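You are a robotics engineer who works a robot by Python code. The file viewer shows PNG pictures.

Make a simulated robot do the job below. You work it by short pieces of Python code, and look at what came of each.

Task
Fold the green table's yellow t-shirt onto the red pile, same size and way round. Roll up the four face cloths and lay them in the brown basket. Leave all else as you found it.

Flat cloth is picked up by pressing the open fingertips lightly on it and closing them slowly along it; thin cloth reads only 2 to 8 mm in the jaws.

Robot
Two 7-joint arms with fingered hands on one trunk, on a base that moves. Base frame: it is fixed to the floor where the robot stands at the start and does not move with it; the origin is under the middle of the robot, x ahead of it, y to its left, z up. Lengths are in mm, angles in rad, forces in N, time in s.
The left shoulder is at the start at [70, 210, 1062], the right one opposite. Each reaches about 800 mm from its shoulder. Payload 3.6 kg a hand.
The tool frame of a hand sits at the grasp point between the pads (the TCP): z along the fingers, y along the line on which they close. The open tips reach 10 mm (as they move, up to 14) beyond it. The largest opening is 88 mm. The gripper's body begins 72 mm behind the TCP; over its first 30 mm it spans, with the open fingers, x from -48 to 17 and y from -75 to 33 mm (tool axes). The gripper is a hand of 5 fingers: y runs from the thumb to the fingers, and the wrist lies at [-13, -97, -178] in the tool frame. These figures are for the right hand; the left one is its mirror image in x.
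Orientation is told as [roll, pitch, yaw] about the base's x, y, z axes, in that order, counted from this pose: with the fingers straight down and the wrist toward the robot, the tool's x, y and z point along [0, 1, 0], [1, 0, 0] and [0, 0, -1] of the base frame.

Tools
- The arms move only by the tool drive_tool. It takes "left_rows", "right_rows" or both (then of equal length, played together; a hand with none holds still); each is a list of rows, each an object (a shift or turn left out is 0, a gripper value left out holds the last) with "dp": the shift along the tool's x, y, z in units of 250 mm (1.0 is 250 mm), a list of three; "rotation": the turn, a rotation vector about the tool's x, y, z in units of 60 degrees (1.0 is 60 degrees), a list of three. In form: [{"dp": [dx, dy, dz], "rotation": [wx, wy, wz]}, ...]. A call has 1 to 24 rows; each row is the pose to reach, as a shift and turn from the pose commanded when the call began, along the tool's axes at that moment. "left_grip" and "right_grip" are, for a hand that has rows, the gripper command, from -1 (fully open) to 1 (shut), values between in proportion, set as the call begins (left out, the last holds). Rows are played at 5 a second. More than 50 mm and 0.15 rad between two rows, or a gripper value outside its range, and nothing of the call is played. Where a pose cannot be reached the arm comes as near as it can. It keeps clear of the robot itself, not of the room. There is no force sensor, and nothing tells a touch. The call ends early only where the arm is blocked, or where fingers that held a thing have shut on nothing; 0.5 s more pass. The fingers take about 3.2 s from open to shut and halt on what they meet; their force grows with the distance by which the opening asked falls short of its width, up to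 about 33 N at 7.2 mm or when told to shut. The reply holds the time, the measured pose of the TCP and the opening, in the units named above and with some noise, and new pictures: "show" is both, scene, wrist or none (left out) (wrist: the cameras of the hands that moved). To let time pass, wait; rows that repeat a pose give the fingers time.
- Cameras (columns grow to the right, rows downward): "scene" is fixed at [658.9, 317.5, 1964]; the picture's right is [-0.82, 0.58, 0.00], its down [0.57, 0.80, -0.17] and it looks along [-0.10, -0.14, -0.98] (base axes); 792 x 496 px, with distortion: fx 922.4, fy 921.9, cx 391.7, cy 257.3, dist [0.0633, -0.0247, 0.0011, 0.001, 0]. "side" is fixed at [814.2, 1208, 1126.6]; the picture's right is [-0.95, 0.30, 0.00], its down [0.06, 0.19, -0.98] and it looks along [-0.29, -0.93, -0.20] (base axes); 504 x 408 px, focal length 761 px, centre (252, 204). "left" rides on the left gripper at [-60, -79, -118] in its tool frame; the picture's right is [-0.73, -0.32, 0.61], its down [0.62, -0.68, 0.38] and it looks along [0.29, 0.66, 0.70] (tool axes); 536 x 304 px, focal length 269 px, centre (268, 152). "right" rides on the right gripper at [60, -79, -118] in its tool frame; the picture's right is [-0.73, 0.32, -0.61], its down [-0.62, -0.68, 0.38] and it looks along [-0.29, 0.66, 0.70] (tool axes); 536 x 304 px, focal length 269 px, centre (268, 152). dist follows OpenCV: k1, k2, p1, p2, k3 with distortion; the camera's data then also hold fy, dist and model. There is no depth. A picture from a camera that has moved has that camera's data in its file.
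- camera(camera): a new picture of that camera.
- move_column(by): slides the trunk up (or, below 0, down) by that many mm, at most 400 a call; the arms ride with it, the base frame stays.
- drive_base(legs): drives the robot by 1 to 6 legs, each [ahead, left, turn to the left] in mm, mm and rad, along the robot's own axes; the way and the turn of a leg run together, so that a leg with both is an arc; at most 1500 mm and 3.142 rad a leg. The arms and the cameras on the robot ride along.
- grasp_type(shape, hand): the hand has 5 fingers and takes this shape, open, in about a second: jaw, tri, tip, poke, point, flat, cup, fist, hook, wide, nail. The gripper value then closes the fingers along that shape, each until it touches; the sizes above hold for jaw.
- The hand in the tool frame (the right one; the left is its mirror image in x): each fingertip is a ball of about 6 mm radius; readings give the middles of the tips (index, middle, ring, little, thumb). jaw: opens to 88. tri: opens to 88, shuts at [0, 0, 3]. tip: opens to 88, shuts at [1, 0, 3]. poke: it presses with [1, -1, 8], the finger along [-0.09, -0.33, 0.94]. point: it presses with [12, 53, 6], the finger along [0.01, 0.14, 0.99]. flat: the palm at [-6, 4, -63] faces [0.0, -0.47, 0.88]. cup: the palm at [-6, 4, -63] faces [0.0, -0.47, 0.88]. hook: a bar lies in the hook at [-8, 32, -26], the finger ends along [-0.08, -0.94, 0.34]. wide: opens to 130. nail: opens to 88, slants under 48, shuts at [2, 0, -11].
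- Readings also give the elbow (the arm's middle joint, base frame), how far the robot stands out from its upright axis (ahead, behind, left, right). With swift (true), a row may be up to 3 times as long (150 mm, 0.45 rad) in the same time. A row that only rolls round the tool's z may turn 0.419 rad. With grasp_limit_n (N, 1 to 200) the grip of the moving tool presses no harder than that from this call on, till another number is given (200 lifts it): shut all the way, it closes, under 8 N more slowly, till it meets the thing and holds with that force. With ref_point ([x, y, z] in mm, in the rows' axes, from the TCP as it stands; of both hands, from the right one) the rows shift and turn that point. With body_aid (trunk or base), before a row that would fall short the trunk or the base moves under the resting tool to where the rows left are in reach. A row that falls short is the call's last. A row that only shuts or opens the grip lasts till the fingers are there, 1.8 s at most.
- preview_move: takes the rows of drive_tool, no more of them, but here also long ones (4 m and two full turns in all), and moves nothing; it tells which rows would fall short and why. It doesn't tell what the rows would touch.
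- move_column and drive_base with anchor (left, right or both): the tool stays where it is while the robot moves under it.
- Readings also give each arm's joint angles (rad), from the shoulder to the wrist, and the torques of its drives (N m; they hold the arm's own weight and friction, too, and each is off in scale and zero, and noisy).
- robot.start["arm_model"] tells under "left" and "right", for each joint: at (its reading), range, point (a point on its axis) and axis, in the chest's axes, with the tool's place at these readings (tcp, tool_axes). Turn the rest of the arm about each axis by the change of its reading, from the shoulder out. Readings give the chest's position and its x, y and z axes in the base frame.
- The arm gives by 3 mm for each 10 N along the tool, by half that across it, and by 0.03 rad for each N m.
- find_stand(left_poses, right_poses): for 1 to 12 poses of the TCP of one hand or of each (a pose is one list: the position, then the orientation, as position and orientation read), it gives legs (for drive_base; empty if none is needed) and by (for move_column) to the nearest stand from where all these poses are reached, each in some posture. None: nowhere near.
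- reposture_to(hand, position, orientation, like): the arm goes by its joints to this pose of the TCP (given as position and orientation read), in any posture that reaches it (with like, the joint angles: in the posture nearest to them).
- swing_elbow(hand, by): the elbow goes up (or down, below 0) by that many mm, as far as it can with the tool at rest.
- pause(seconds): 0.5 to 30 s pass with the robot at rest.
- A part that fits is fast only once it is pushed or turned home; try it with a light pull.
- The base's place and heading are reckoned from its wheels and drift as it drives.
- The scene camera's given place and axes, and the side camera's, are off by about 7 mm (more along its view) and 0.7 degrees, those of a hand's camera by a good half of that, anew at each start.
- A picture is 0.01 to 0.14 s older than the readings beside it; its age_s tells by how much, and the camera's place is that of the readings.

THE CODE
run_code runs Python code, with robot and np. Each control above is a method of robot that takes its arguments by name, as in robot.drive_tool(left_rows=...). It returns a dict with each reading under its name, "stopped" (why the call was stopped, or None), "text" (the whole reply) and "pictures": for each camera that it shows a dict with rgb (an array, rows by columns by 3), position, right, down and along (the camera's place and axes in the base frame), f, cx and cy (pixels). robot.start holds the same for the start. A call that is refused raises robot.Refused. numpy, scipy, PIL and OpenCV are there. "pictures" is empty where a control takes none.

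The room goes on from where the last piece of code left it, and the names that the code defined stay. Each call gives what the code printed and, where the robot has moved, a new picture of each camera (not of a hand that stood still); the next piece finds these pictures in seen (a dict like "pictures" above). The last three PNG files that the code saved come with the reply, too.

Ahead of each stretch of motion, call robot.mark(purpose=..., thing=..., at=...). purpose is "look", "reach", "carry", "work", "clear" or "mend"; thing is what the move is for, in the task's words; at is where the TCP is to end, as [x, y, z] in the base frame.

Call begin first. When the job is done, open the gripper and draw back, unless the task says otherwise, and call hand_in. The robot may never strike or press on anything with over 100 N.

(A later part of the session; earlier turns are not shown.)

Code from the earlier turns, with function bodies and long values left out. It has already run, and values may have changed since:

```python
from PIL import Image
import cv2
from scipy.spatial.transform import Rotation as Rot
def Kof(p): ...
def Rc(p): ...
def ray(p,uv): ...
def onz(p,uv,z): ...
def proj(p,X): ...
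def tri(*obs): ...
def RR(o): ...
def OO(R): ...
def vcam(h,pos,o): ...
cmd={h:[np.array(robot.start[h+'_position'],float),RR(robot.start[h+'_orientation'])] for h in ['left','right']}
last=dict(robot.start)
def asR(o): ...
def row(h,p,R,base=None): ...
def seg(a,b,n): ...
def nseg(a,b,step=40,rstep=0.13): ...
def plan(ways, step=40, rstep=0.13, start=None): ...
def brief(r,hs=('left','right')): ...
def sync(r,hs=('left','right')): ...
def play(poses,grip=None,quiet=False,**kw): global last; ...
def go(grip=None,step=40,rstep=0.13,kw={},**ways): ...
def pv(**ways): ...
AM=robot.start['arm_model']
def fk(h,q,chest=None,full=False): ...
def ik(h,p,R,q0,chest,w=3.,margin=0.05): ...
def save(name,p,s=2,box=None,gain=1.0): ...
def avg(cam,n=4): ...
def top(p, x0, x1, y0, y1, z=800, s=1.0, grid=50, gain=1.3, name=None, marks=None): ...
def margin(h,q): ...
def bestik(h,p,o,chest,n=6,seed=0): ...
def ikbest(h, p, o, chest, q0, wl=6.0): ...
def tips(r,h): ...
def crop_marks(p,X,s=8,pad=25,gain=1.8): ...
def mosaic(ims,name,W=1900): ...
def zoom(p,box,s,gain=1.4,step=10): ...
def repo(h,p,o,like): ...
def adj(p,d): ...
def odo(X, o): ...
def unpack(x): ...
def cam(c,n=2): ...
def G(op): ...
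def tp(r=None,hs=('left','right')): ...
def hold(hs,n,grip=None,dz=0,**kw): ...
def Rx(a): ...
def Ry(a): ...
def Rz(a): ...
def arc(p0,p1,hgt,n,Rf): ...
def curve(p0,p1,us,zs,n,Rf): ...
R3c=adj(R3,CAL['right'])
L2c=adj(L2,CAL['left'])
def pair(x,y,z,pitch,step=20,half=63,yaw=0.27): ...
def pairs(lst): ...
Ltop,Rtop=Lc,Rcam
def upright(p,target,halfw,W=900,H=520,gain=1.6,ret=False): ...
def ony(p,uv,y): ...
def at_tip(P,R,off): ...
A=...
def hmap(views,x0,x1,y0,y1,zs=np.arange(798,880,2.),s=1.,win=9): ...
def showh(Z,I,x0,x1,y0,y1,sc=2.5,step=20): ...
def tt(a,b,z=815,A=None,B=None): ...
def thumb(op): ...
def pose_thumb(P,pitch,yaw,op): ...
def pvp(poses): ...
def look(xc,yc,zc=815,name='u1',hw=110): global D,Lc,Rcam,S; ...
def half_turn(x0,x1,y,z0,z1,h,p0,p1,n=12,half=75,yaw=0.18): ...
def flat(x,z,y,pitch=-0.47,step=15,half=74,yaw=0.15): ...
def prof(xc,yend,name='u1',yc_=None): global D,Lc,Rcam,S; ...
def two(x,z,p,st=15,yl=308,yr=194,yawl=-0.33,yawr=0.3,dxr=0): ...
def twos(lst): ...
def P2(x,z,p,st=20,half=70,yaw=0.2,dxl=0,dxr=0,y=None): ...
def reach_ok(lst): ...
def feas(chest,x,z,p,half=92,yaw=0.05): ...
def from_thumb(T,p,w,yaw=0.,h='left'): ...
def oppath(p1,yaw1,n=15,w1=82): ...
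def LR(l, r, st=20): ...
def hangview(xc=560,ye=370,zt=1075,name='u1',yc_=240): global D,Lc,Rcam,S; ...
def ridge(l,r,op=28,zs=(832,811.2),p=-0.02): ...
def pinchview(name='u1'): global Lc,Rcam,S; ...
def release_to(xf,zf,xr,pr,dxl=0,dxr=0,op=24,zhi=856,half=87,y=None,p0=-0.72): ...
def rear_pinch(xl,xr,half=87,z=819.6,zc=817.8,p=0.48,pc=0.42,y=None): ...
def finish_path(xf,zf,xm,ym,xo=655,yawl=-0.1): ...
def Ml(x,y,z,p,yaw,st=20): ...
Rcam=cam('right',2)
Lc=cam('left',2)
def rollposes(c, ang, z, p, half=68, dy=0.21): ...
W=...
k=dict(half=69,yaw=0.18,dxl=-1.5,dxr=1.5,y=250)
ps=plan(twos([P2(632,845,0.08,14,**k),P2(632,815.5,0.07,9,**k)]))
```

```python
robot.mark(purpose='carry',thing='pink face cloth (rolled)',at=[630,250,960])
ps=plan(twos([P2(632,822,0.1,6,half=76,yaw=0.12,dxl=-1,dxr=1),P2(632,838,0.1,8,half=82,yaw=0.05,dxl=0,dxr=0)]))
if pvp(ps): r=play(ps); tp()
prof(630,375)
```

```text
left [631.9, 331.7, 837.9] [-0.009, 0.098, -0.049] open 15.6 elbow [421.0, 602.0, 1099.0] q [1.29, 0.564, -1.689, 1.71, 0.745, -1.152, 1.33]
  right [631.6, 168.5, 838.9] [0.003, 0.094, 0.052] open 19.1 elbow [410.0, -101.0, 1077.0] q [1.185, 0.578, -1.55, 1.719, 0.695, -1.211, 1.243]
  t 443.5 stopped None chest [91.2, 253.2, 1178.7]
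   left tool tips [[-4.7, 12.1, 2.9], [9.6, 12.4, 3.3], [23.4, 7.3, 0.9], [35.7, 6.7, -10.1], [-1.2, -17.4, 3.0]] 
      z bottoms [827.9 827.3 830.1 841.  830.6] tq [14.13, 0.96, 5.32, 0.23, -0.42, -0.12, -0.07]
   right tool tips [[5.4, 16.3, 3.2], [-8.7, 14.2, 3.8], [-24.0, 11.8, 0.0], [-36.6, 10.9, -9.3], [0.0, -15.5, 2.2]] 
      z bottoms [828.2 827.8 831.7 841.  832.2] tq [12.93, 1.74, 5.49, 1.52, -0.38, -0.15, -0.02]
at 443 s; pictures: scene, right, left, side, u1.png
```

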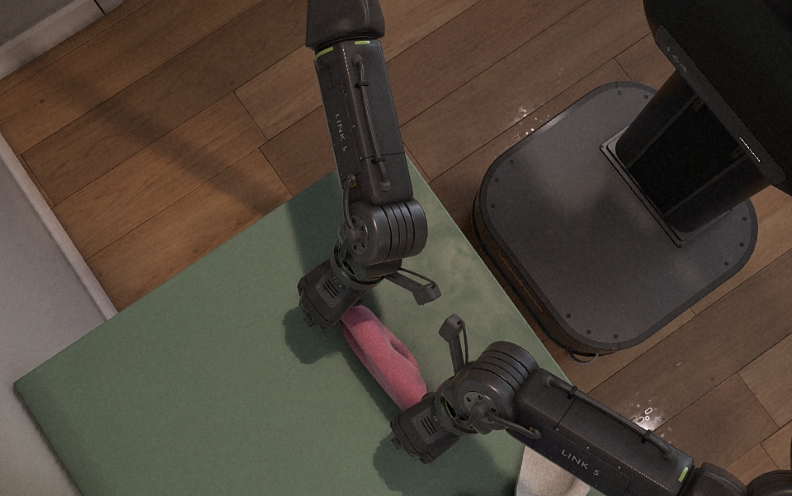

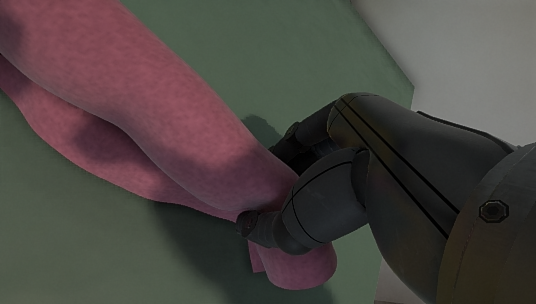

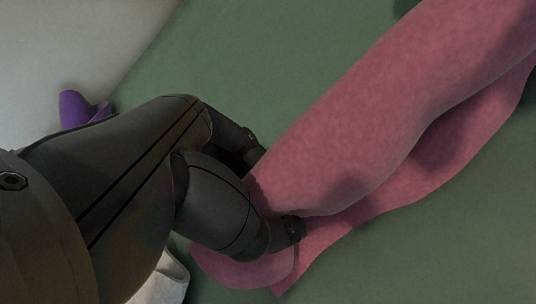

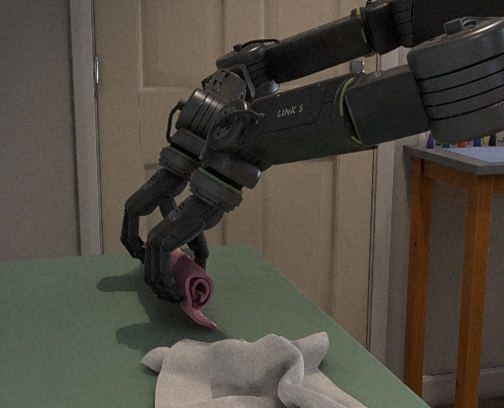

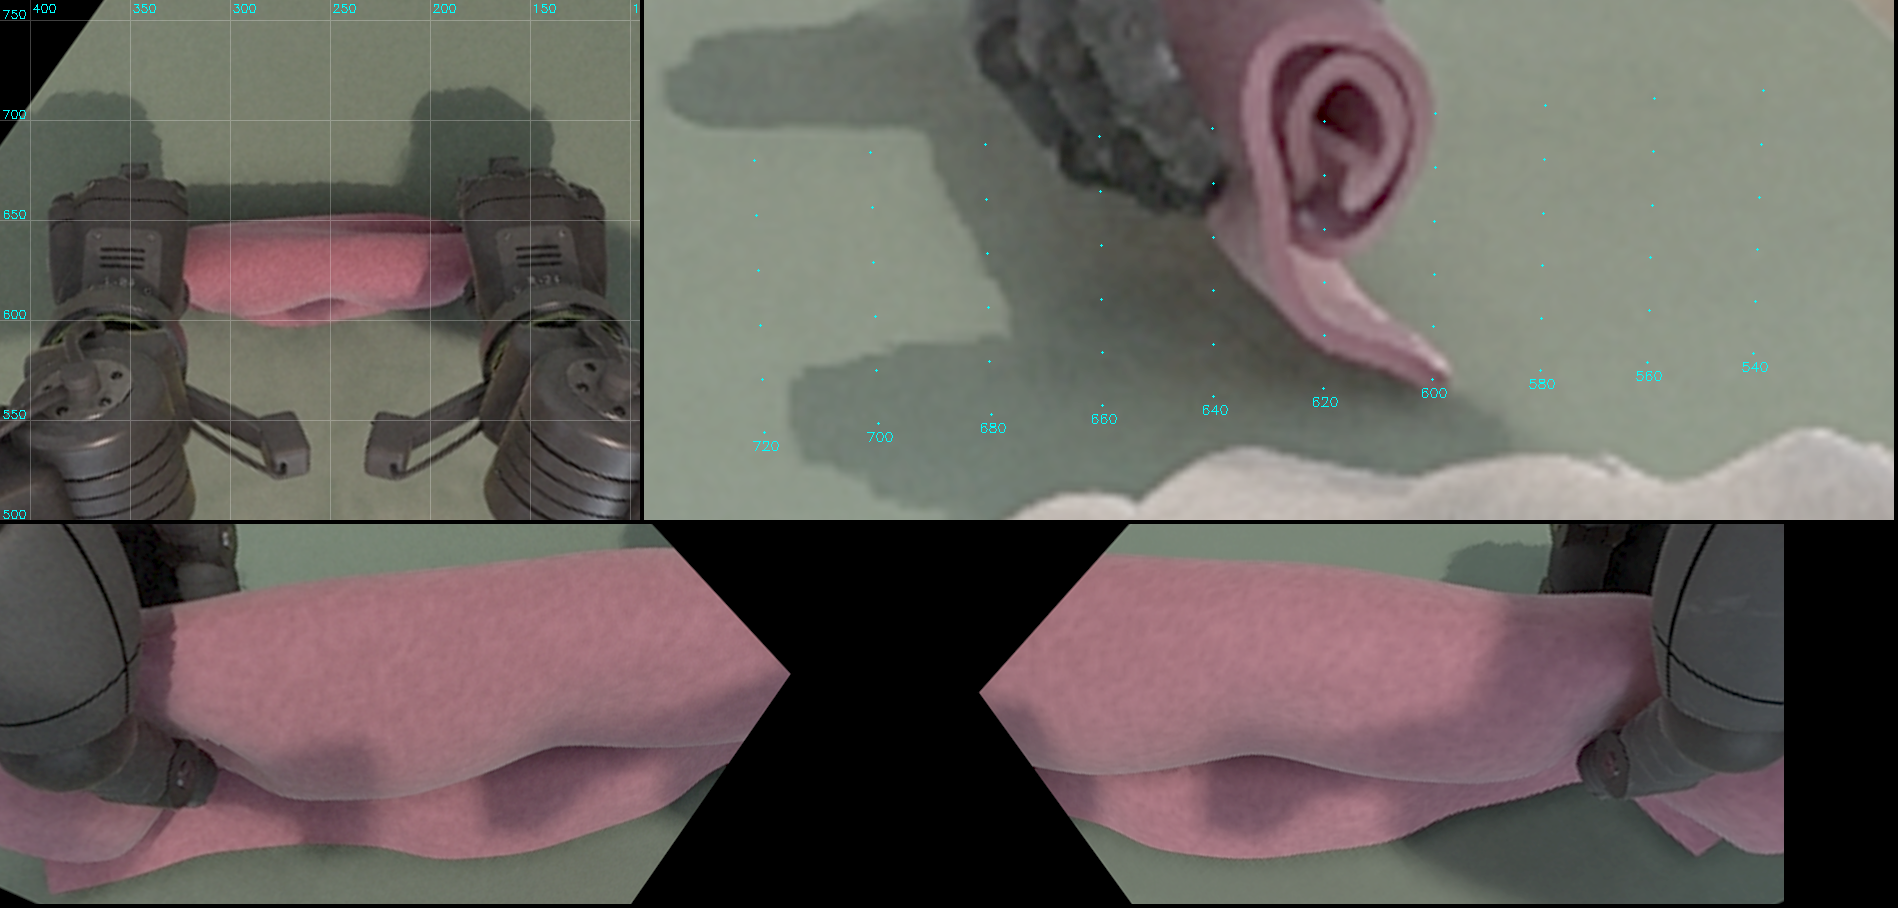

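```python
print({k:v for k,v in last.items() if k not in('pictures','text')})
ql=np.array(last['left_joint angles']);qr=np.array(last['right_joint angles'])
print(np.array(AM['left']['range']).T)
def rel(P,R,b):
    Z=Rz(-b[2]); return Z@(np.array(P)-np.array([b[0],b[1],0])),Z@R
def margin(h,q):
    lo,hi=np.array(AM[h]['range']).T; return np.minimum(q-lo,hi-q)
out=[]
for p in (0.0,-0.45):
  for th in (-0.5,-0.75,-1.0):
    for xb in (380,450,520):
      for dy in (200,300,400,480):
        b=(xb,1150+dy,th)
        if xb+270*(abs(np.cos(th))+abs(np.sin(th)))-60>690 and dy<480: continue
        ok=True;qs=[];el=[]
        for h,(P,R),q0 in zip(('left','right'),rollposes((865,1150),-np.pi/2,830,p,half=82,dy=0.05),(ql,qr)):
            Pr,Rr=rel(P,R,b);q,e=ikbest(h,Pr,Rr,(3,1,1179),q0)
            qs.append((q,e,margin(h,q).min()));pts=fk(h,q,(3,1,1179),True)[2]
            el.append((Rz(th)@pts[3]+[b[0],b[1],0]).round())
        if max(qs[0][1],qs[1][1])<3: print(p,th,xb,dy,'L',qs[0][0].round(1),round(qs[0][2],2),'R',qs[1][0].round(1),round(qs[1][2],2),el)
```

```text
{'stopped': None, 't': 443.5, 'left_position': [631.9, 331.7, 837.9], 'left_orientation': [-0.009, 0.098, -0.049], 'left_opening': 15.6, 'left_shape': 'jaw', 'left_fingertips': [[-4.7, 12.1, 2.9], [9.6, 12.4, 3.3], [23.4, 7.3, 0.9], [35.7, 6.7, -10.1], [-1.2, -17.4, 3.0]], 'left_joint angles': [1.29, 0.564, -1.689, 1.71, 0.745, -1.152, 1.33], 'left_joint torques': [14.13, 0.96, 5.32, 0.23, -0.42, -0.12, -0.07], 'left_elbow': [421.0, 602.0, 1099.0], 'right_position': [631.6, 168.5, 838.9], 'right_orientation': [0.003, 0.094, 0.052], 'right_opening': 19.1, 'right_shape': 'jaw', 'right_fingertips': [[5.4, 16.3, 3.2], [-8.7, 14.2, 3.8], [-24.0, 11.8, 0.0], [-36.6, 10.9, -9.3], [0.0, -15.5, 2.2]], 'right_joint angles':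 [1.185, 0.578, -1.55, 1.719, 0.695, -1.211, 1.243], 'right_joint torques': [12.93, 1.74, 5.49, 1.52, -0.38, -0.15, -0.02], 'right_elbow': [410.0, -101.0, 1077.0], 'trunk travel left (down, up)': [-715.0, 225.0], 'robot x, y, heading': [88.2, 253.0, -0.001], 'stands out': [600.0, 270.0, 420.0, 420.0], 'chest position': [91.2, 253.2, 1178.7], 'chest axes': [[1.0, -0.0023, -0.0032], [0.0023, 1.0, 0.0], [0.0032, 0.0, 1.0]], 'arm_model': {'left': {'at': [-1.0081, 1.2905, 1.32872, 2.23891, 1.3844, -1.30184, 0.41068], 'range': [[-1.15192, 2.96706], [-0.40143, 2.56563], [-2.56563, 2.56563], [0.03491, 2.51327], [-2.86234, 2.86234], [-1.41372, 1.41372], [-3.00197, 3.00197]], 'point': [[67.8, 140.7, 0.5], [67.8, 208.7, 0.6], [46.3, 297.1, -12.9], [22.8, 511.3, -35.7], [114.5, 502.3, -3.5], [285.7, 426.1, 60.7], [319.0, 426.1, 16.9]], 'axis': [[0.0, -1.0, -0.0015], [0.5351, 0.0013, -0.8448], [0.2337, -0.9612, 0.1466], [0.3249, -0.0649, -0.9435], [-0.8642, 0.3849, -0.3241], [-0.3173, -0.9167, -0.2427], [-0.6061, -0.0008, 0.7954]], 'slides': [False, False, False, False, False, False, False], 'tcp': [383.5, 413.6, -116.6], 'tool_axes': [[-0.0002, 1.0, 0.0008], [1.0, 0.0002, 0.0054], [0.0054, 0.0008, -1.0]]}, 'right': {'at': [2.25933, 0.24871, -1.95983, 1.66243, -1.56242, 1.18927, -1.7373], 'range': [[-1.15192, 2.96706], [-0.40143, 2.56563], [-2.56563, 2.56563], [0.03491, 2.51327], [-2.86234, 2.86234], [-1.41372, 1.41372], [-3.00197, 3.00197]], 'point': [[67.8, -144.0, 0.1], [67.8, -211.9, 0.0], [136.6, -234.6, 56.7], [309.2, -261.6, 185.0], [364.3, -181.0, 183.7], [433.0, 0.4, 143.7], [466.2, 0.5, 99.9]], 'axis': [[0.0, -1.0, -0.0015], [0.637, 0.0012, -0.7708], [0.7471, -0.2471, 0.617], [-0.5175, 0.3664, 0.7733], [0.347, 0.9159, -0.2018], [-0.7865, 0.167, -0.5945], [0.6033, 0.0023, -0.7975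]], 'slides': [False, False, False, False, False, False, False], 'tcp': [530.2, 13.5, -33.9], 'tool_axes': [[-0.0004, 1.0, 0.0026], [1.0, 0.0004, 0.0019], [0.0019, 0.0026, -1.0]]}}, "right joints allow a turn about the tool's z of": [1.571, -1.92], 'stopped in leg 1': "the robot was blocked (the scanner: something stands in the base's way); the commanded pose is now the measured one", "left joints allow a turn about the tool's z of": [2.094, -1.571], 'left hand out of reach, approached as far as the arm can': 'row 1', 'right hand out of reach, approached as far as the arm can': 'row 1'}
[[-1.2 -0.4 -2.6  0.  -2.9 -1.4 -3. ]
 [ 3.   2.6  2.6  2.5  2.9  1.4  3. ]]
0.0 -0.5 380 200 L [ 1.1  0.6 -1.4  1.2  1.6 -0.8 -0.6] 0.58 R [ 1.8 -0.3 -2.4  1.5  1.6 -1.3  2.8] 0.09 [array([ 829., 1499., 1066.]), array([ 643., 1080., 1216.])]
0.0 -0.5 380 300 L [ 1.2  0.2 -1.3  0.8  1.6 -0.9 -0.7] 0.55 R [ 1.8 -0.  -2.4  1.6  1.4 -1.3  2.7] 0.14 [array([ 806., 1485., 1069.]), array([ 620., 1106., 1220.])]
0.0 -0.75 520 480 L [ 1.2  0.  -1.4  0.8  1.3 -0.8 -0.2] 0.44 R [ 1.7  0.4 -2.3  1.8  1.  -1.3  2.4] 0.15 [array([ 914., 1528., 1069.]), array([ 565., 1152., 1199.])]
0.0 -1.0 380 480 L [ 1.2  0.3 -1.1  0.4  1.5 -0.9 -0.8] 0.37 R [ 1.3 -0.3 -1.8  0.6  0.9 -1.2  1.7] 0.08 [array([ 803., 1481., 1079.]), array([ 490., 1295., 1097.])]
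0.0 -1.0 450 480 L [ 1.1  0.5 -1.3  1.   1.4 -0.8 -0.2] 0.64 R [ 1.5 -0.1 -2.2  1.2  1.1 -1.2  2. ] 0.19 [array([ 904., 1527., 1066.]), array([ 512., 1225., 1153.])]
0.0 -1.0 520 480 L [ 1.1  0.5 -1.4  1.2  1.1 -0.8  0.1] 0.64 R [ 1.6  0.1 -2.2  1.5  1.  -1.2  2.2] 0.2 [array([ 977., 1533., 1063.]), array([ 538., 1191., 1183.])]
-0.45 -1.0 380 480 L [ 1.1  0.6 -1.5  0.8 -0.5  0.3  1.7] 0.78 R [ 1.1 -0.4 -1.8  0.6  0.2 -1.4  1.9] 0.0 [array([ 850., 1558., 1062.]), array([ 494., 1330., 1056.])]
-0.45 -1.0 450 480 L [ 1.2  0.7 -1.8  1.2  0.   0.   1.4] 0.8 R [ 1.5 -0.3 -2.4  1.2  0.9 -1.4  2.4] 0.0 [array([ 935., 1571., 1086.]), array([ 556., 1272., 1150.])]
-0.45 -1.0 520 480 L [ 0.8  0.6 -1.1  1.4  0.8 -0.3  0.2] 1.02 R [ 1.7 -0.2 -2.6  1.5  0.9 -1.4  2.6] 0.0 [array([ 975., 1601., 1006.]), array([ 611., 1252., 1190.])]
at 443 s; pictures: none, as the robot has not moved
```

```python
def pairposes(c,ang,z,p,half=82,yl=-0.05,yr=0.15):
    Z=Rz(ang)
    return [(np.array([c[0],c[1],z])+Z@np.array([0,s*half,0]),Z@Ry(p)@RR((0,0,y))) for s,y in ((1,yl),(-1,yr))]
res=[]
for cz in (1080,1179,1280):
  for th in (-0.3,-0.55,-0.8,-1.05):
    for xb in (300,380,460):
      for dy in (150,280,400,500):
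        b=(xb,1150+dy,th);qs=[];el=[]
        if xb>400 and dy<450: continue
        for h,(P,R),q0 in zip(('left','right'),pairposes((865,1150),-np.pi/2,822,-0.1),(ql,qr)):
            Pr,Rr=rel(P,R,b)
            if np.linalg.norm(Pr-[70,210 if h=='left' else -210,cz])>860: break
            q,e=ikbest(h,Pr,Rr,(3,1,cz),q0)
            if e>3: break
            qs.append((q,e,margin(h,q).min()));pts=fk(h,q,(3,1,cz),True)[2]
            el.append((Rz(th)@pts[3]+[b[0],b[1],0]).round())
        if len(qs)==2: print(cz,th,xb,dy,'L',qs[0][0].round(1),round(qs[0][2],2),'R',qs[1][0].round(1),round(qs[1][2],2),*el)
```

```text
1080 -0.3 300 150 L [ 1.3  0.2 -1.4  0.7  2.  -1.1 -1.1] 0.35 R [ 2.  -0.3 -2.4  1.4  1.8 -1.4  2.5] 0.04 [ 728. 1434. 1019.] [ 596. 1103. 1178.]
1080 -0.3 380 150 L [ 1.3  0.5 -1.4  1.3  1.8 -0.9 -0.7] 0.51 R [ 2.1 -0.3 -2.4  1.8  1.9 -1.3  2.8] 0.11 [ 808. 1510. 1008.] [ 661. 1101. 1216.]
1080 -0.3 380 280 L [ 1.3  0.  -1.4  0.7  1.8 -0.9 -0.8] 0.41 R [ 2.1  0.1 -2.5  1.9  1.6 -1.3  2.7] 0.03 [ 788. 1496. 1014.] [ 645. 1123. 1223.]
1080 -0.55 300 280 L [ 1.3  0.3 -1.3  0.6  1.8 -1.  -1. ] 0.41 R [ 1.9 -0.3 -2.4  1.3  1.6 -1.3  2.3] 0.07 [ 751. 1462. 1018.] [ 542. 1147. 1154.]
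1080 -0.55 380 280 L [ 1.3  0.5 -1.4  1.2  1.6 -0.9 -0.5] 0.56 R [ 2.1 -0.2 -2.4  1.7  1.6 -1.3  2.6] 0.13 [ 846. 1531. 1006.] [ 601. 1131. 1202.]
1080 -0.55 380 400 L [ 1.4 -0.1 -1.2  0.3  1.7 -0.9 -0.9] 0.27 R [ 2.   0.1 -2.4  1.7  1.4 -1.3  2.4] 0.12 [ 772. 1485. 1027.] [ 563. 1160. 1185.]
1080 -0.8 380 280 L [ 1.2  0.9 -1.3  1.5  1.6 -0.8 -0.3] 0.61 R [ 2.  -0.4 -2.3  1.4  1.5 -1.4  2.4] 0.02 [ 879. 1543. 1011.] [ 558. 1136. 1166.]
1080 -0.8 380 400 L [ 1.3  0.5 -1.3  1.   1.6 -0.8 -0.4] 0.58 R [ 1.9 -0.1 -2.3  1.4  1.4 -1.3  2.2] 0.15 [ 858. 1535. 1007.] [ 526. 1186. 1155.]
1080 -0.8 460 500 L [ 1.3  0.2 -1.3  0.8  1.5 -0.8 -0.3] 0.55 R [ 1.9  0.2 -2.3  1.6  1.1 -1.2  2.2] 0.18 [ 882. 1543. 1012.] [ 524. 1205. 1160.]
1080 -1.05 380 400 L [ 1.2  1.  -1.3  1.4  1.5 -0.8 -0.3] 0.63 R [ 1.7 -0.4 -2.1  1.1  1.2 -1.3  1.9] 0.02 [ 894. 1547. 1012.] [ 489. 1215. 1102.]
1080 -1.05 380 500 L [ 1.3  0.6 -1.2  0.8  1.6 -0.8 -0.5] 0.57 R [ 1.5 -0.3 -2.   0.8  1.1 -1.3  1.6] 0.11 [ 850. 1532. 1010.] [ 474. 1293. 1063.]
1080 -1.05 460 500 L [ 1.3  0.6 -1.3  1.2  1.4 -0.8 -0. ] 0.63 R [ 1.8 -0.1 -2.2  1.3  1.2 -1.2  2. ] 0.2 [ 943. 1555. 1009.] [ 499. 1243. 1128.]
1179 -0.3 380 150 L [ 1.1  0.4 -1.3  1.1  1.7 -0.9 -0.9] 0.56 R [ 1.8 -0.3 -2.5  1.6  1.6 -1.3  2.9] 0.07 [ 787. 1489. 1045.] [ 690. 1092. 1220.]
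1179 -0.3 380 280 L [ 1.2 -0.2 -1.3  0.3  1.8 -0.9 -1.1] 0.22 R [ 1.8  0.1 -2.5  1.8  1.3 -1.3  2.8] 0.03 [ 750. 1449. 1074.] [ 674. 1111. 1227.]
1179 -0.55 380 280 L [ 1.1  0.4 -1.2  1.   1.6 -0.8 -0.7] 0.62 R [ 1.7 -0.2 -2.4  1.5  1.4 -1.3  2.7] 0.09 [ 820. 1512. 1044.] [ 622. 1118. 1208.]
1179 -0.8 380 280 L [ 0.9  0.8 -1.1  1.4  1.5 -0.7 -0.5] 0.69 R [ 1.6 -0.4 -2.3  1.3  1.3 -1.4  2.4] 0.02 [ 858. 1530. 1047.] [ 567. 1126. 1170.]
1179 -0.8 380 400 L [ 1.1  0.4 -1.1  0.8  1.5 -0.8 -0.7] 0.64 R [ 1.6 -0.1 -2.3  1.2  1.1 -1.3  2.2] 0.12 [ 826. 1514. 1048.] [ 533. 1180. 1161.]
1179 -0.8 460 500 L [ 1.2 -0.  -1.2  0.3  1.6 -0.7 -0.7] 0.3 R [ 1.6  0.2 -2.3  1.5  0.9 -1.2  2.2] 0.17 [ 830. 1511. 1073.] [ 532. 1198. 1168.]
1179 -1.05 380 400 L [ 0.9  0.8 -1.   1.2  1.5 -0.7 -0.5] 0.71 R [ 1.3 -0.4 -2.   0.8  0.8 -1.3  1.9] 0.01 [ 870. 1534. 1049.] [ 486. 1228. 1099.]
1179 -1.05 380 500 L [ 1.1  0.3 -0.9  0.4  1.5 -0.8 -0.8] 0.41 R [ 1.2 -0.4 -1.6  0.4  0.5 -1.2  1.5] 0.0 [ 805. 1498. 1062.] [ 484. 1340. 1075.]
1179 -1.05 460 500 L [ 1.   0.5 -1.2  1.   1.3 -0.7 -0.2] 0.73 R [ 1.5 -0.1 -2.1  1.2  0.9 -1.2  1.9] 0.19 [ 912. 1546. 1046.] [ 500. 1244. 1131.]
1280 -0.3 380 150 L [ 0.9  0.2 -1.1  0.7  1.7 -0.8 -1.2] 0.57 R [ 1.4 -0.3 -2.5  1.3  1.4 -1.4  2.9] 0.01 [ 755. 1436. 1100.] [ 686. 1086. 1214.]
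1280 -0.55 380 280 L [ 0.9  0.1 -1.   0.5  1.6 -0.8 -1.2] 0.48 R [ 1.4 -0.2 -2.4  1.3  1.1 -1.4  2.6] 0.05 [ 776. 1454. 1107.] [ 612. 1117. 1201.]
1280 -0.8 380 280 L [ 0.7  0.6 -0.9  1.   1.5 -0.7 -0.9] 0.71 R [ 1.2 -0.4 -2.2  0.9  0.9 -1.4  2.3] 0.0 [ 817. 1497. 1086.] [ 546. 1143. 1157.]
1280 -1.05 460 500 L [ 0.9  0.3 -0.9  0.5  1.4 -0.6 -0.8] 0.48 R [ 1.  -0.1 -1.7  0.8  0.3 -1.2  1.7] 0.25 [ 850. 1506. 1108.] [ 493. 1298. 1114.]
at 443 s; pictures: none, as the robot has not moved
```

```python
def basep(): return np.array(last['robot x, y, heading'],float)
def world(Pr,Rr,b):
    Z=Rz(b[2]); return Z@np.array(Pr)+np.array([b[0],b[1],0]),Z@Rr
def pairpath(keys,st=25,rst=0.12):
    # keys: list of (cx,cy,ang,z,p,half,yl,yr[,step]); interpolates the pair as one body
    out={'left':[],'right':[]}
    for a,b in zip(keys[:-1],keys[1:]):
        s=b[8] if len(b)>8 else st
        a=np.array(a[:8],float);b=np.array(b[:8],float)
        A=pairposes(a[:2],*a[2:]);B=pairposes(b[:2],*b[2:])
        n=int(np.ceil(max(max(np.linalg.norm(u[0]-v[0])/s,Rot.from_matrix(u[1].T@v[1]).magnitude()/rst) for u,v in zip(A,B))-1e-6));n=max(n,1)
        for i in range(1,n+1):
            c=a+(b-a)*i/n;l,r_=pairposes(c[:2],*c[2:]);out['left'].append(l);out['right'].append(r_)
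    return out
b0=basep()
for b in [(380,1520,-0.75),(380,1450,-0.55),(400,1560,-0.85)]:
    c=world(*rel((865,1150,0),np.eye(3),b),b0)[0];ang=-np.pi/2-b[2]
    ps=pairpath([(632,250,0,838,0.1,82,-0.05,0.05),(640,250,0,950,0.1,82,-0.05,0.08),(c[0],c[1],ang,930,0.05,82,-0.05,0.15),(c[0],c[1],ang,822,-0.1,82,-0.05,0.15)])
    print(b,c.round(),round(ang,2),len(ps['left']),pvp(ps))
```

```text
(380, 1520, -0.75) [695. 312.   0.] -0.82 17 True
(380, 1450, -0.55) [658. 250.   0.] -1.02 19 True
(400, 1560, -0.85) [703. 331.   0.] -0.72 17 True
at 443 s; pictures: scene, side
```

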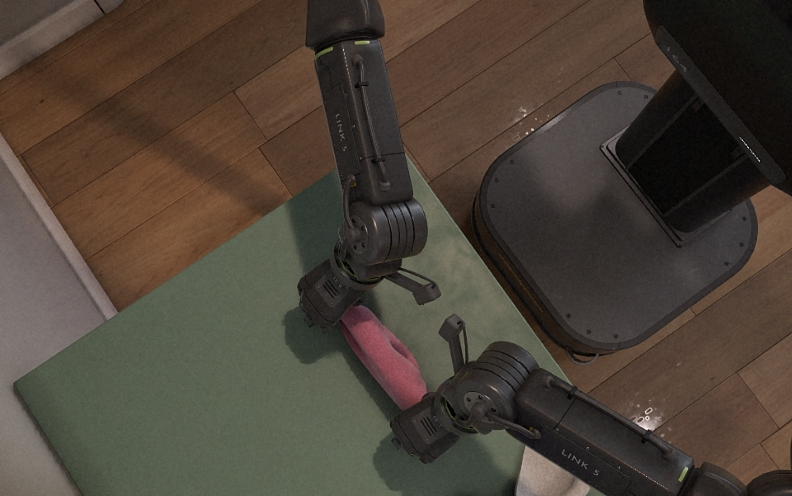

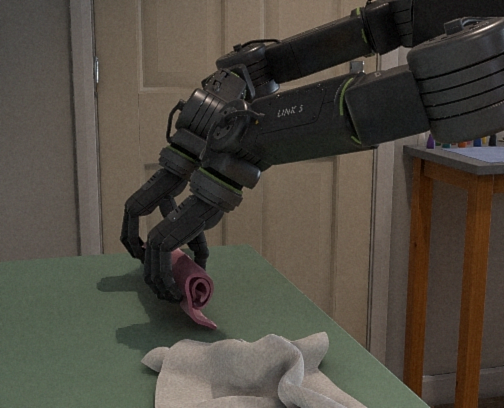

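```python
ps=pairpath([(632,250,0,838,0.1,82,-0.05,0.05),(635,250,0,862,0.1,83,-0.05,0.05,12),(645,250,0,960,0.1,83,-0.05,0.05,25)])
if pvp(ps): r=play(ps); tp()
hangview(640,375,990)
```

```text
left [644.8, 332.5, 960.1] [-0.009, 0.098, -0.049] open 14.4 elbow [430.0, 608.0, 1187.0] q [1.614, 0.585, -1.726, 1.78, 1.052, -1.229, 1.276]
  right [644.2, 167.7, 960.9] [0.002, 0.094, 0.051] open 19.1 elbow [426.0, -107.0, 1180.0] q [1.587, 0.599, -1.686, 1.787, 1.035, -1.253, 1.25]
  t 445.4 stopped None chest [91.2, 253.2, 1179.3]
   left tool tips [[-4.7, 12.1, 2.9], [10.1, 11.7, 3.2], [22.5, 5.3, -0.4], [35.7, 6.7, -10.1], [-1.2, -17.4, 3.0]] 
      z bottoms [950.1 949.7 953.8 963.2 952.8] tq [14.23, 0.45, 5.68, -1.04, -0.43, -0.05, -0.12]
   right tool tips [[5.4, 16.3, 3.2], [-8.7, 14.2, 3.8], [-24.4, 10.9, 0.8], [-36.6, 10.9, -9.3], [0.0, -15.5, 2.2]] 
      z bottoms [950.2 949.8 953.  963.1 954.2] tq [13.0, 0.4, 6.02, -0.14, -0.42, -0.11, 0.01]
at 445 s; pictures: scene, right, left, side, u1.png
```

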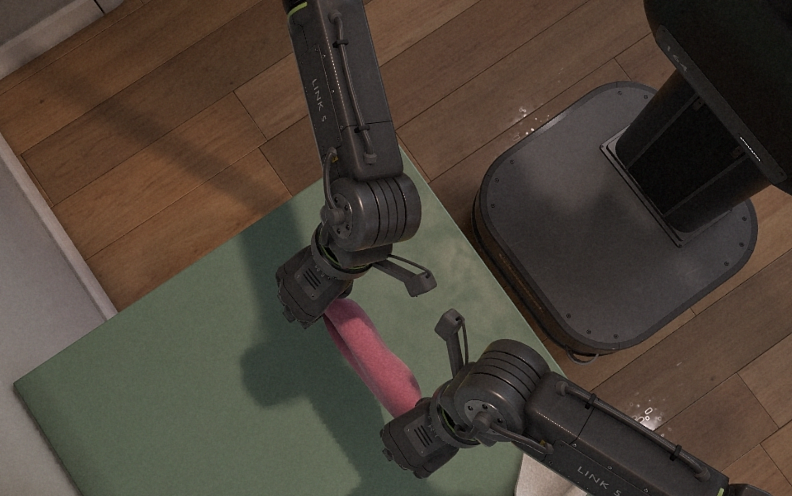

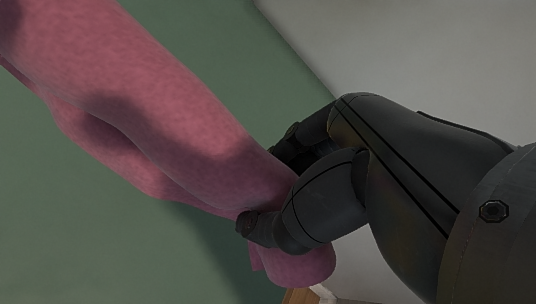

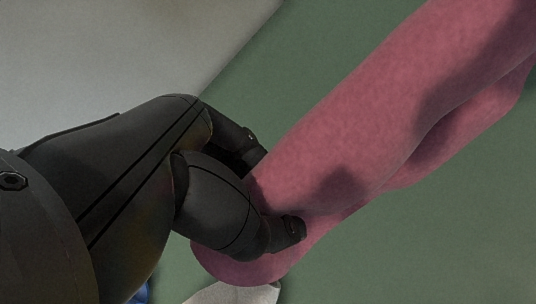

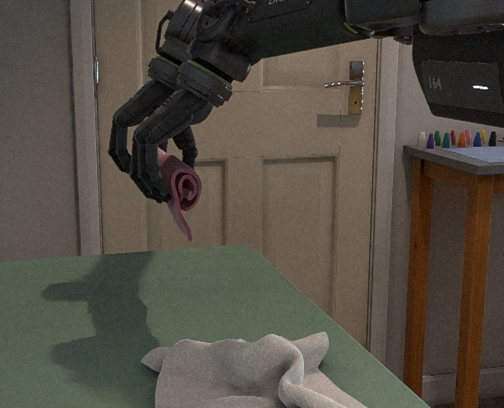

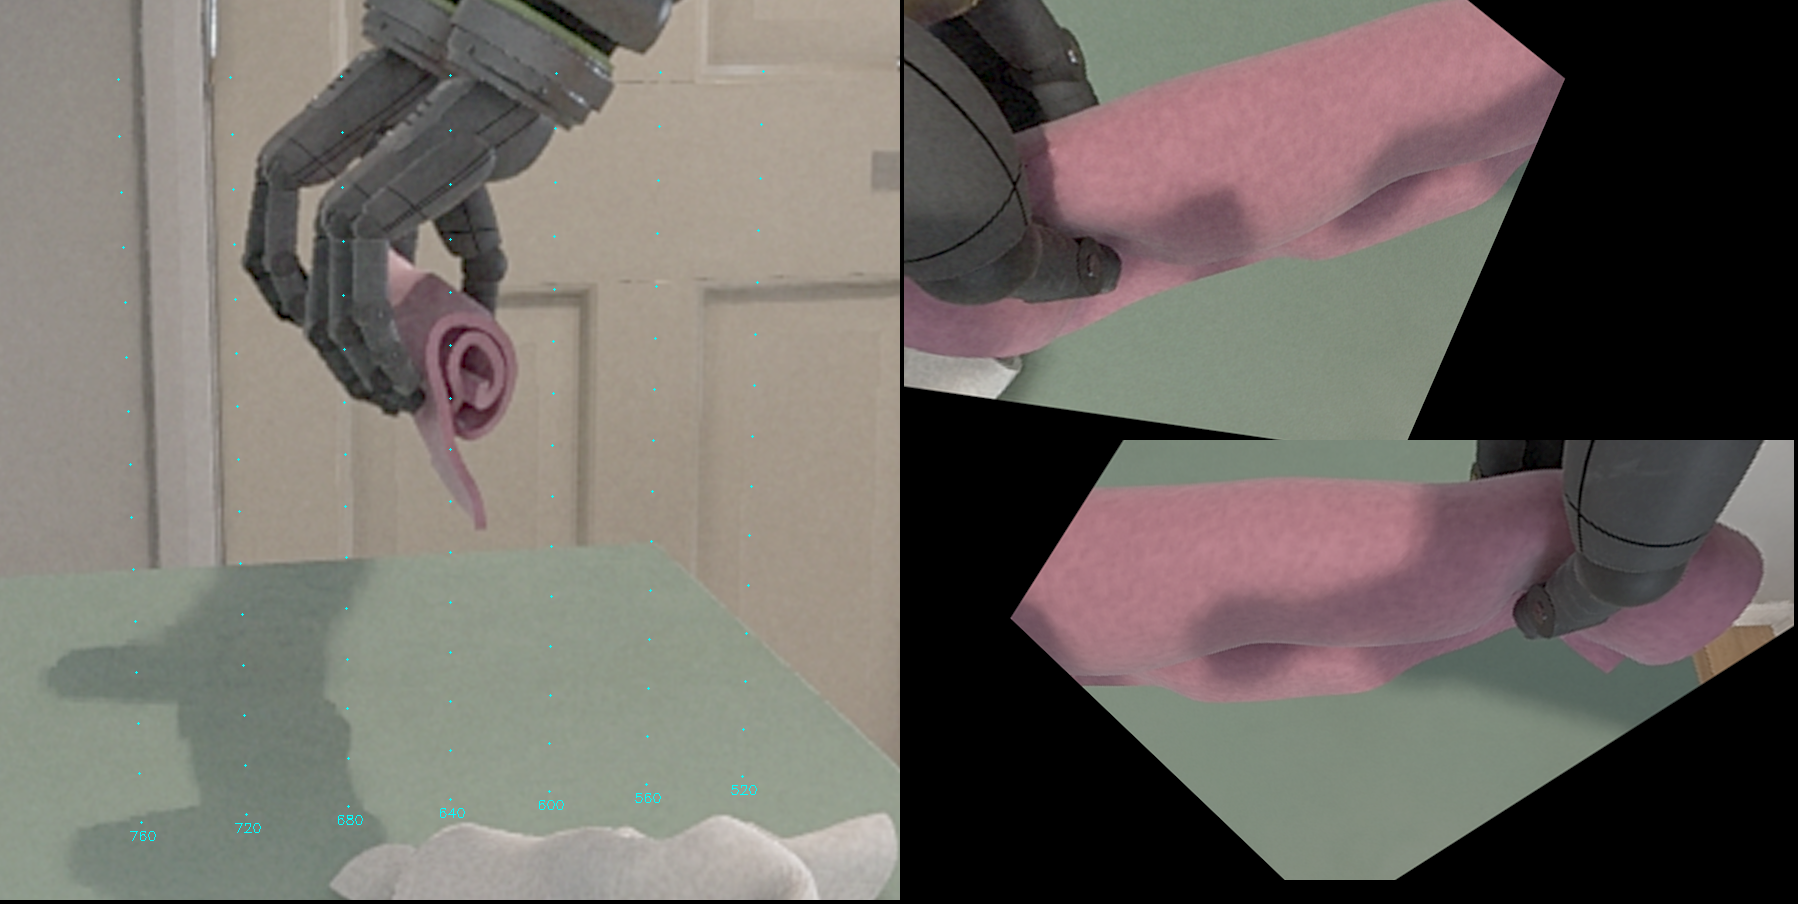

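```python
def ispic(v): return isinstance(v,dict) and 'rgb' in v and 'position' in v
found=[]
def scan(name,v,d=0):
    if ispic(v): found.append((name,v))
    elif d<3 and isinstance(v,dict):
        for k_,u in list(v.items()): scan(f'{name}[{k_}]',u,d+1)
    elif d<3 and isinstance(v,(list,tuple)) and len(v)<60:
        for k_,u in enumerate(v): scan(f'{name}[{k_}]',u,d+1)
for n_,v in list(globals().items()):
    if not n_.startswith('__') and n_!='found': scan(n_,v)
scan('start',robot.start)
for n_,p in found:
    c=(np.array([[380,1520,0],[500,1400,0],[100,1400,0]])-np.array(p['position']))@Rc(p).T
    uv=c[:,:2]/c[:,2:]*p['f']+[p['cx'],p['cy']]
    vis=(c[:,2]>0)&(uv[:,0]>0)&(uv[:,0]<p['rgb'].shape[1])&(uv[:,1]>0)&(uv[:,1]<p['rgb'].shape[0])
    print(n_,np.round(p['position']),vis)
```

```text
seen[scene] [ 659.  318. 1964.] [False False False]
seen[right] [ 573.  224. 1086.] [False False False]
seen[left] [ 575.  276. 1086.] [False False False]
seen[side] [ 814. 1208. 1127.] [False False False]
sc [ 659.  318. 1964.] [False False False]
sd [ 814. 1208. 1127.] [False False False]
L [ 308.  356. 1060.] [False False False]
V1 [ 442.   67. 1239.] [False False False]
S1 [ 659.  318. 1964.] [False False False]
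D1 [ 814. 1208. 1127.] [False False False]
st[pictures][scene] [ 659.  318. 1964.] [False False False]
st[pictures][right] [ 455.   77. 1144.] [False False False]
st[pictures][left] [ 308.  356. 1060.] [False False False]
st[pictures][side] [ 814. 1208. 1127.] [False False False]
V2 [ 650.  202. 1320.] [False False False]
L2 [ 518.  492. 1140.] [False False False]
S2 [ 659.  318. 1964.] [False False False]
L3 [ 702.  514. 1067.] [False False False]
R3 [ 464.  318. 1048.] [ True  True  True]
S3 [ 659.  318. 1964.] [False False False]
D3 [ 814. 1208. 1127.] [False False False]
views[S] [ 659.  318. 1964.] [False False False]
views[D] [ 814. 1208. 1127.] [False False False]
views[L0] [ 308.  356. 1060.] [False False False]
views[R0] [ 455.   77. 1144.] [False False False]
views[V1] [ 442.   67. 1239.] [False False False]
views[L2] [ 518.  492. 1140.] [False False False]
views[V2] [ 650.  202. 1320.] [False False False]
views[L3] [ 702.  514. 1067.] [False False False]
views[R3] [ 464.  318. 1048.] [ True  True  True]
S [ 661.  317. 1969.] [False False False]
Lc [ 573.  278. 1088.] [False False False]
Rcam [ 568.  223. 1091.] [False False False]
V1c [ 439.   61. 1240.] [False False False]
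V2c [ 648.  196. 1320.] [False False False]
R3c [ 464.  312. 1051.] [ True  True  True]
L2c [ 516.  494. 1142.] [False False False]
D [ 812. 1201. 1129.] [False False False]
Ltop [ 647. 1024. 1140.] [False False False]
Rtop [ 642.  944. 1143.] [False False False]
A [ 661. 1079. 1119.] [False False False]
Lp [ 478.  833. 1151.] [False False False]
Rp [ 474.  676. 1153.] [False False False]
start[pictures][scene] [ 659.  318. 1964.] [False False False]
start[pictures][right] [ 455.   77. 1144.] [False False False]
start[pictures][left] [ 308.  356. 1060.] [False False False]
start[pictures][side] [ 814. 1208. 1127.] [False False False]
at 445 s; pictures: none, as the robot has not moved
```

```python
im=cv2.resize((255*(R3c['rgb']/255.)**(1/1.5)).astype(np.uint8),None,fx=3,fy=3,interpolation=cv2.INTER_CUBIC)
for x in range(-200,801,200):
    for y in range(1200,2101,300):
        u,v=proj(R3c,(x,y,0))[0]*3+1
        if 0<u<1600 and 0<v<910: cv2.circle(im,(int(u),int(v)),3,(0,255,255),-1);cv2.putText(im,f'{x},{y}',(int(u)+3,int(v)),0,0.4,(0,255,255),1)
Image.fromarray(im).save('u1.png')
mosaic([cv2.resize((255*(p['rgb']/255.)**(1/1.5)).astype(np.uint8),None,fx=1.7,fy=1.7) for p in (Ltop,A,L2c,Rtop)],'u2')
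```

```text
at 445 s; pictures: u1.png, u2.png
```

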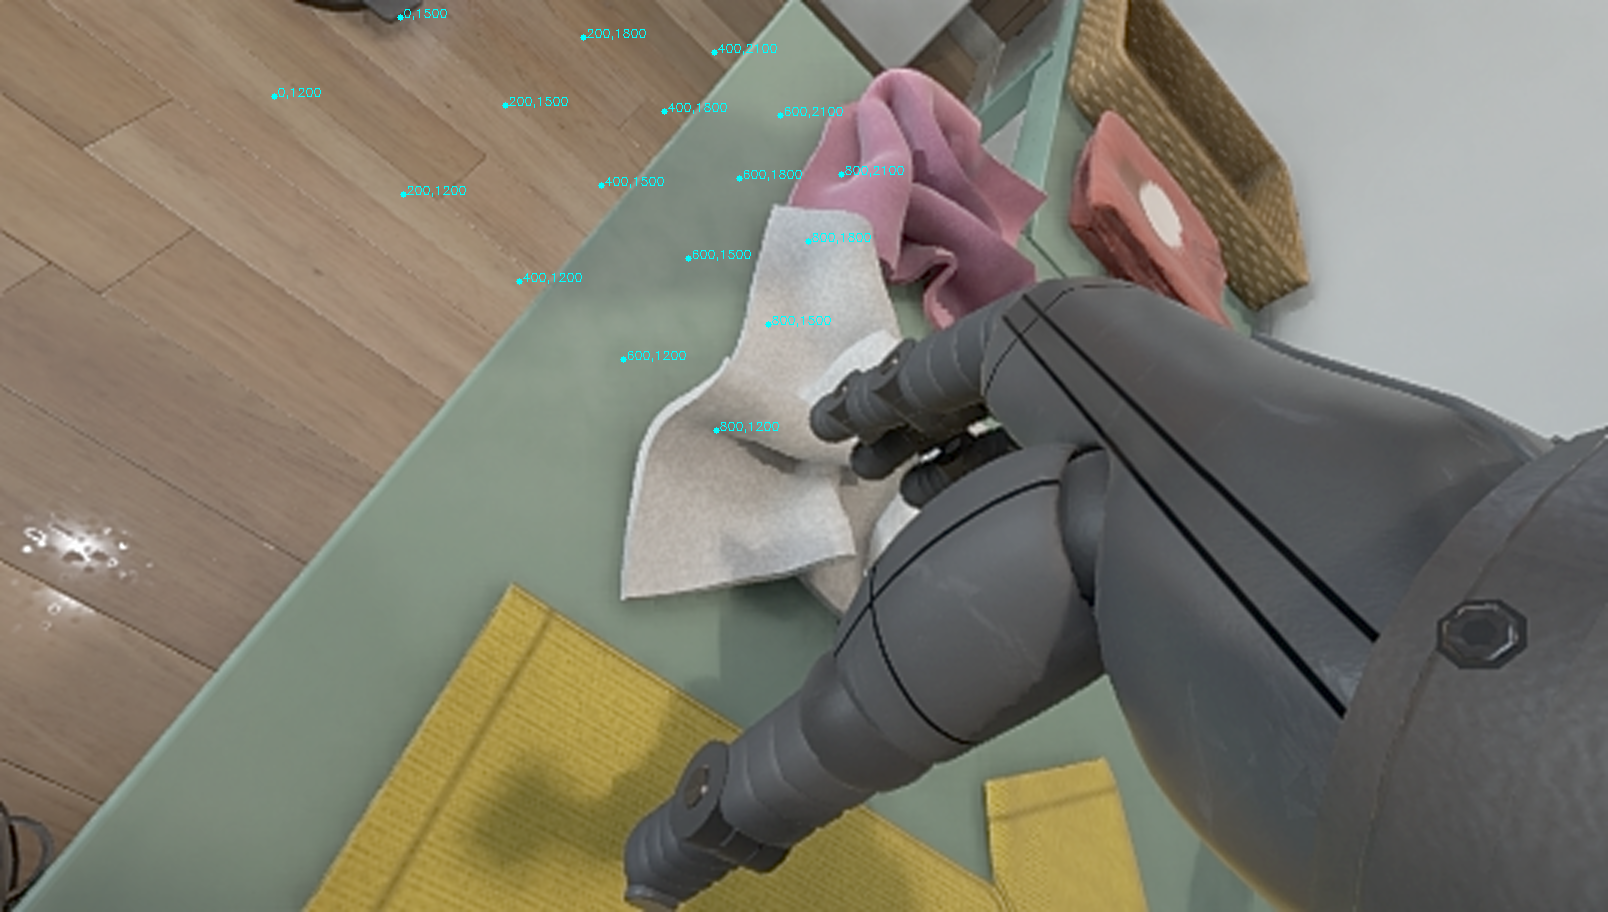

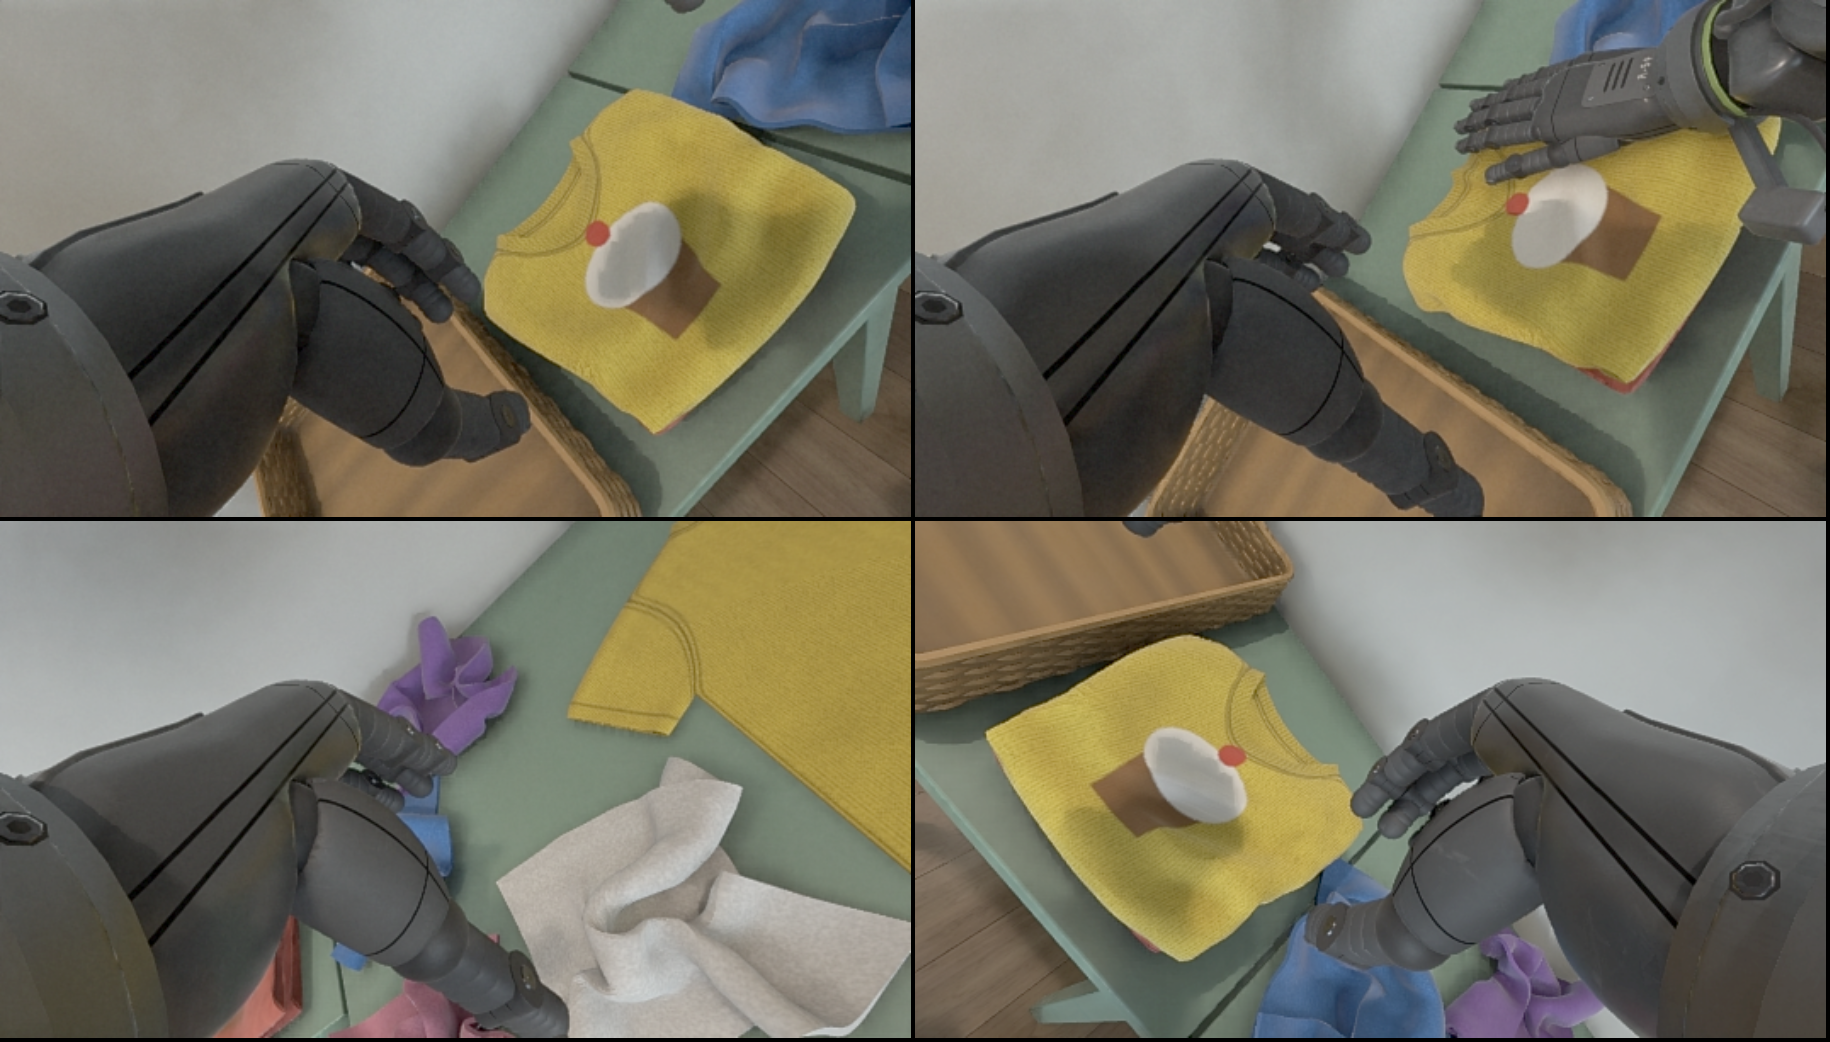

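```python
robot.mark(purpose='carry',thing='pink face cloth (rolled) to the brown basket',at=[645,1260,960])
def drive(legs,**kw):
    r=robot.drive_base(legs=[list(map(float,l)) for l in legs],**kw);last.update(r);sync(r)
    print('base',r['robot x, y, heading'],'stopped',r['stopped'],'t',r['t']);return r
r=drive([[0,1010,0]]);brief(r)
Lc=cam('left',2);Rcam=cam('right',2)
mosaic([top(Lc,600,1100,1000,1500,858,1.6),top(Rcam,600,1100,1000,1500,858,1.6)],'u1')
```

```text
base [95.1, 1152.3, 0.003] stopped stopped in leg 1: the robot was blocked (the scanner: something stands in the base's way); the commanded pose is now the measured one t 454.8
  left [652.2, 1228.7, 960.4] [-0.005, 0.099, -0.049] open 16.0 elbow [437.0, 1504.0, 1187.0] q [1.616, 0.585, -1.724, 1.78, 1.054, -1.232, 1.274]
  right [651.9, 1063.8, 960.8] [0.002, 0.094, 0.052] open 19.1 elbow [434.0, 789.0, 1180.0] q [1.585, 0.599, -1.686, 1.789, 1.033, -1.253, 1.251]
  t 454.8 stopped stopped in leg 1: the robot was blocked (the scanner: something stands in the base's way); the commanded pose is now the measured one chest [98.9, 1148.6, 1179.3]
at 455 s; pictures: scene, right, left, side, u1.png
```

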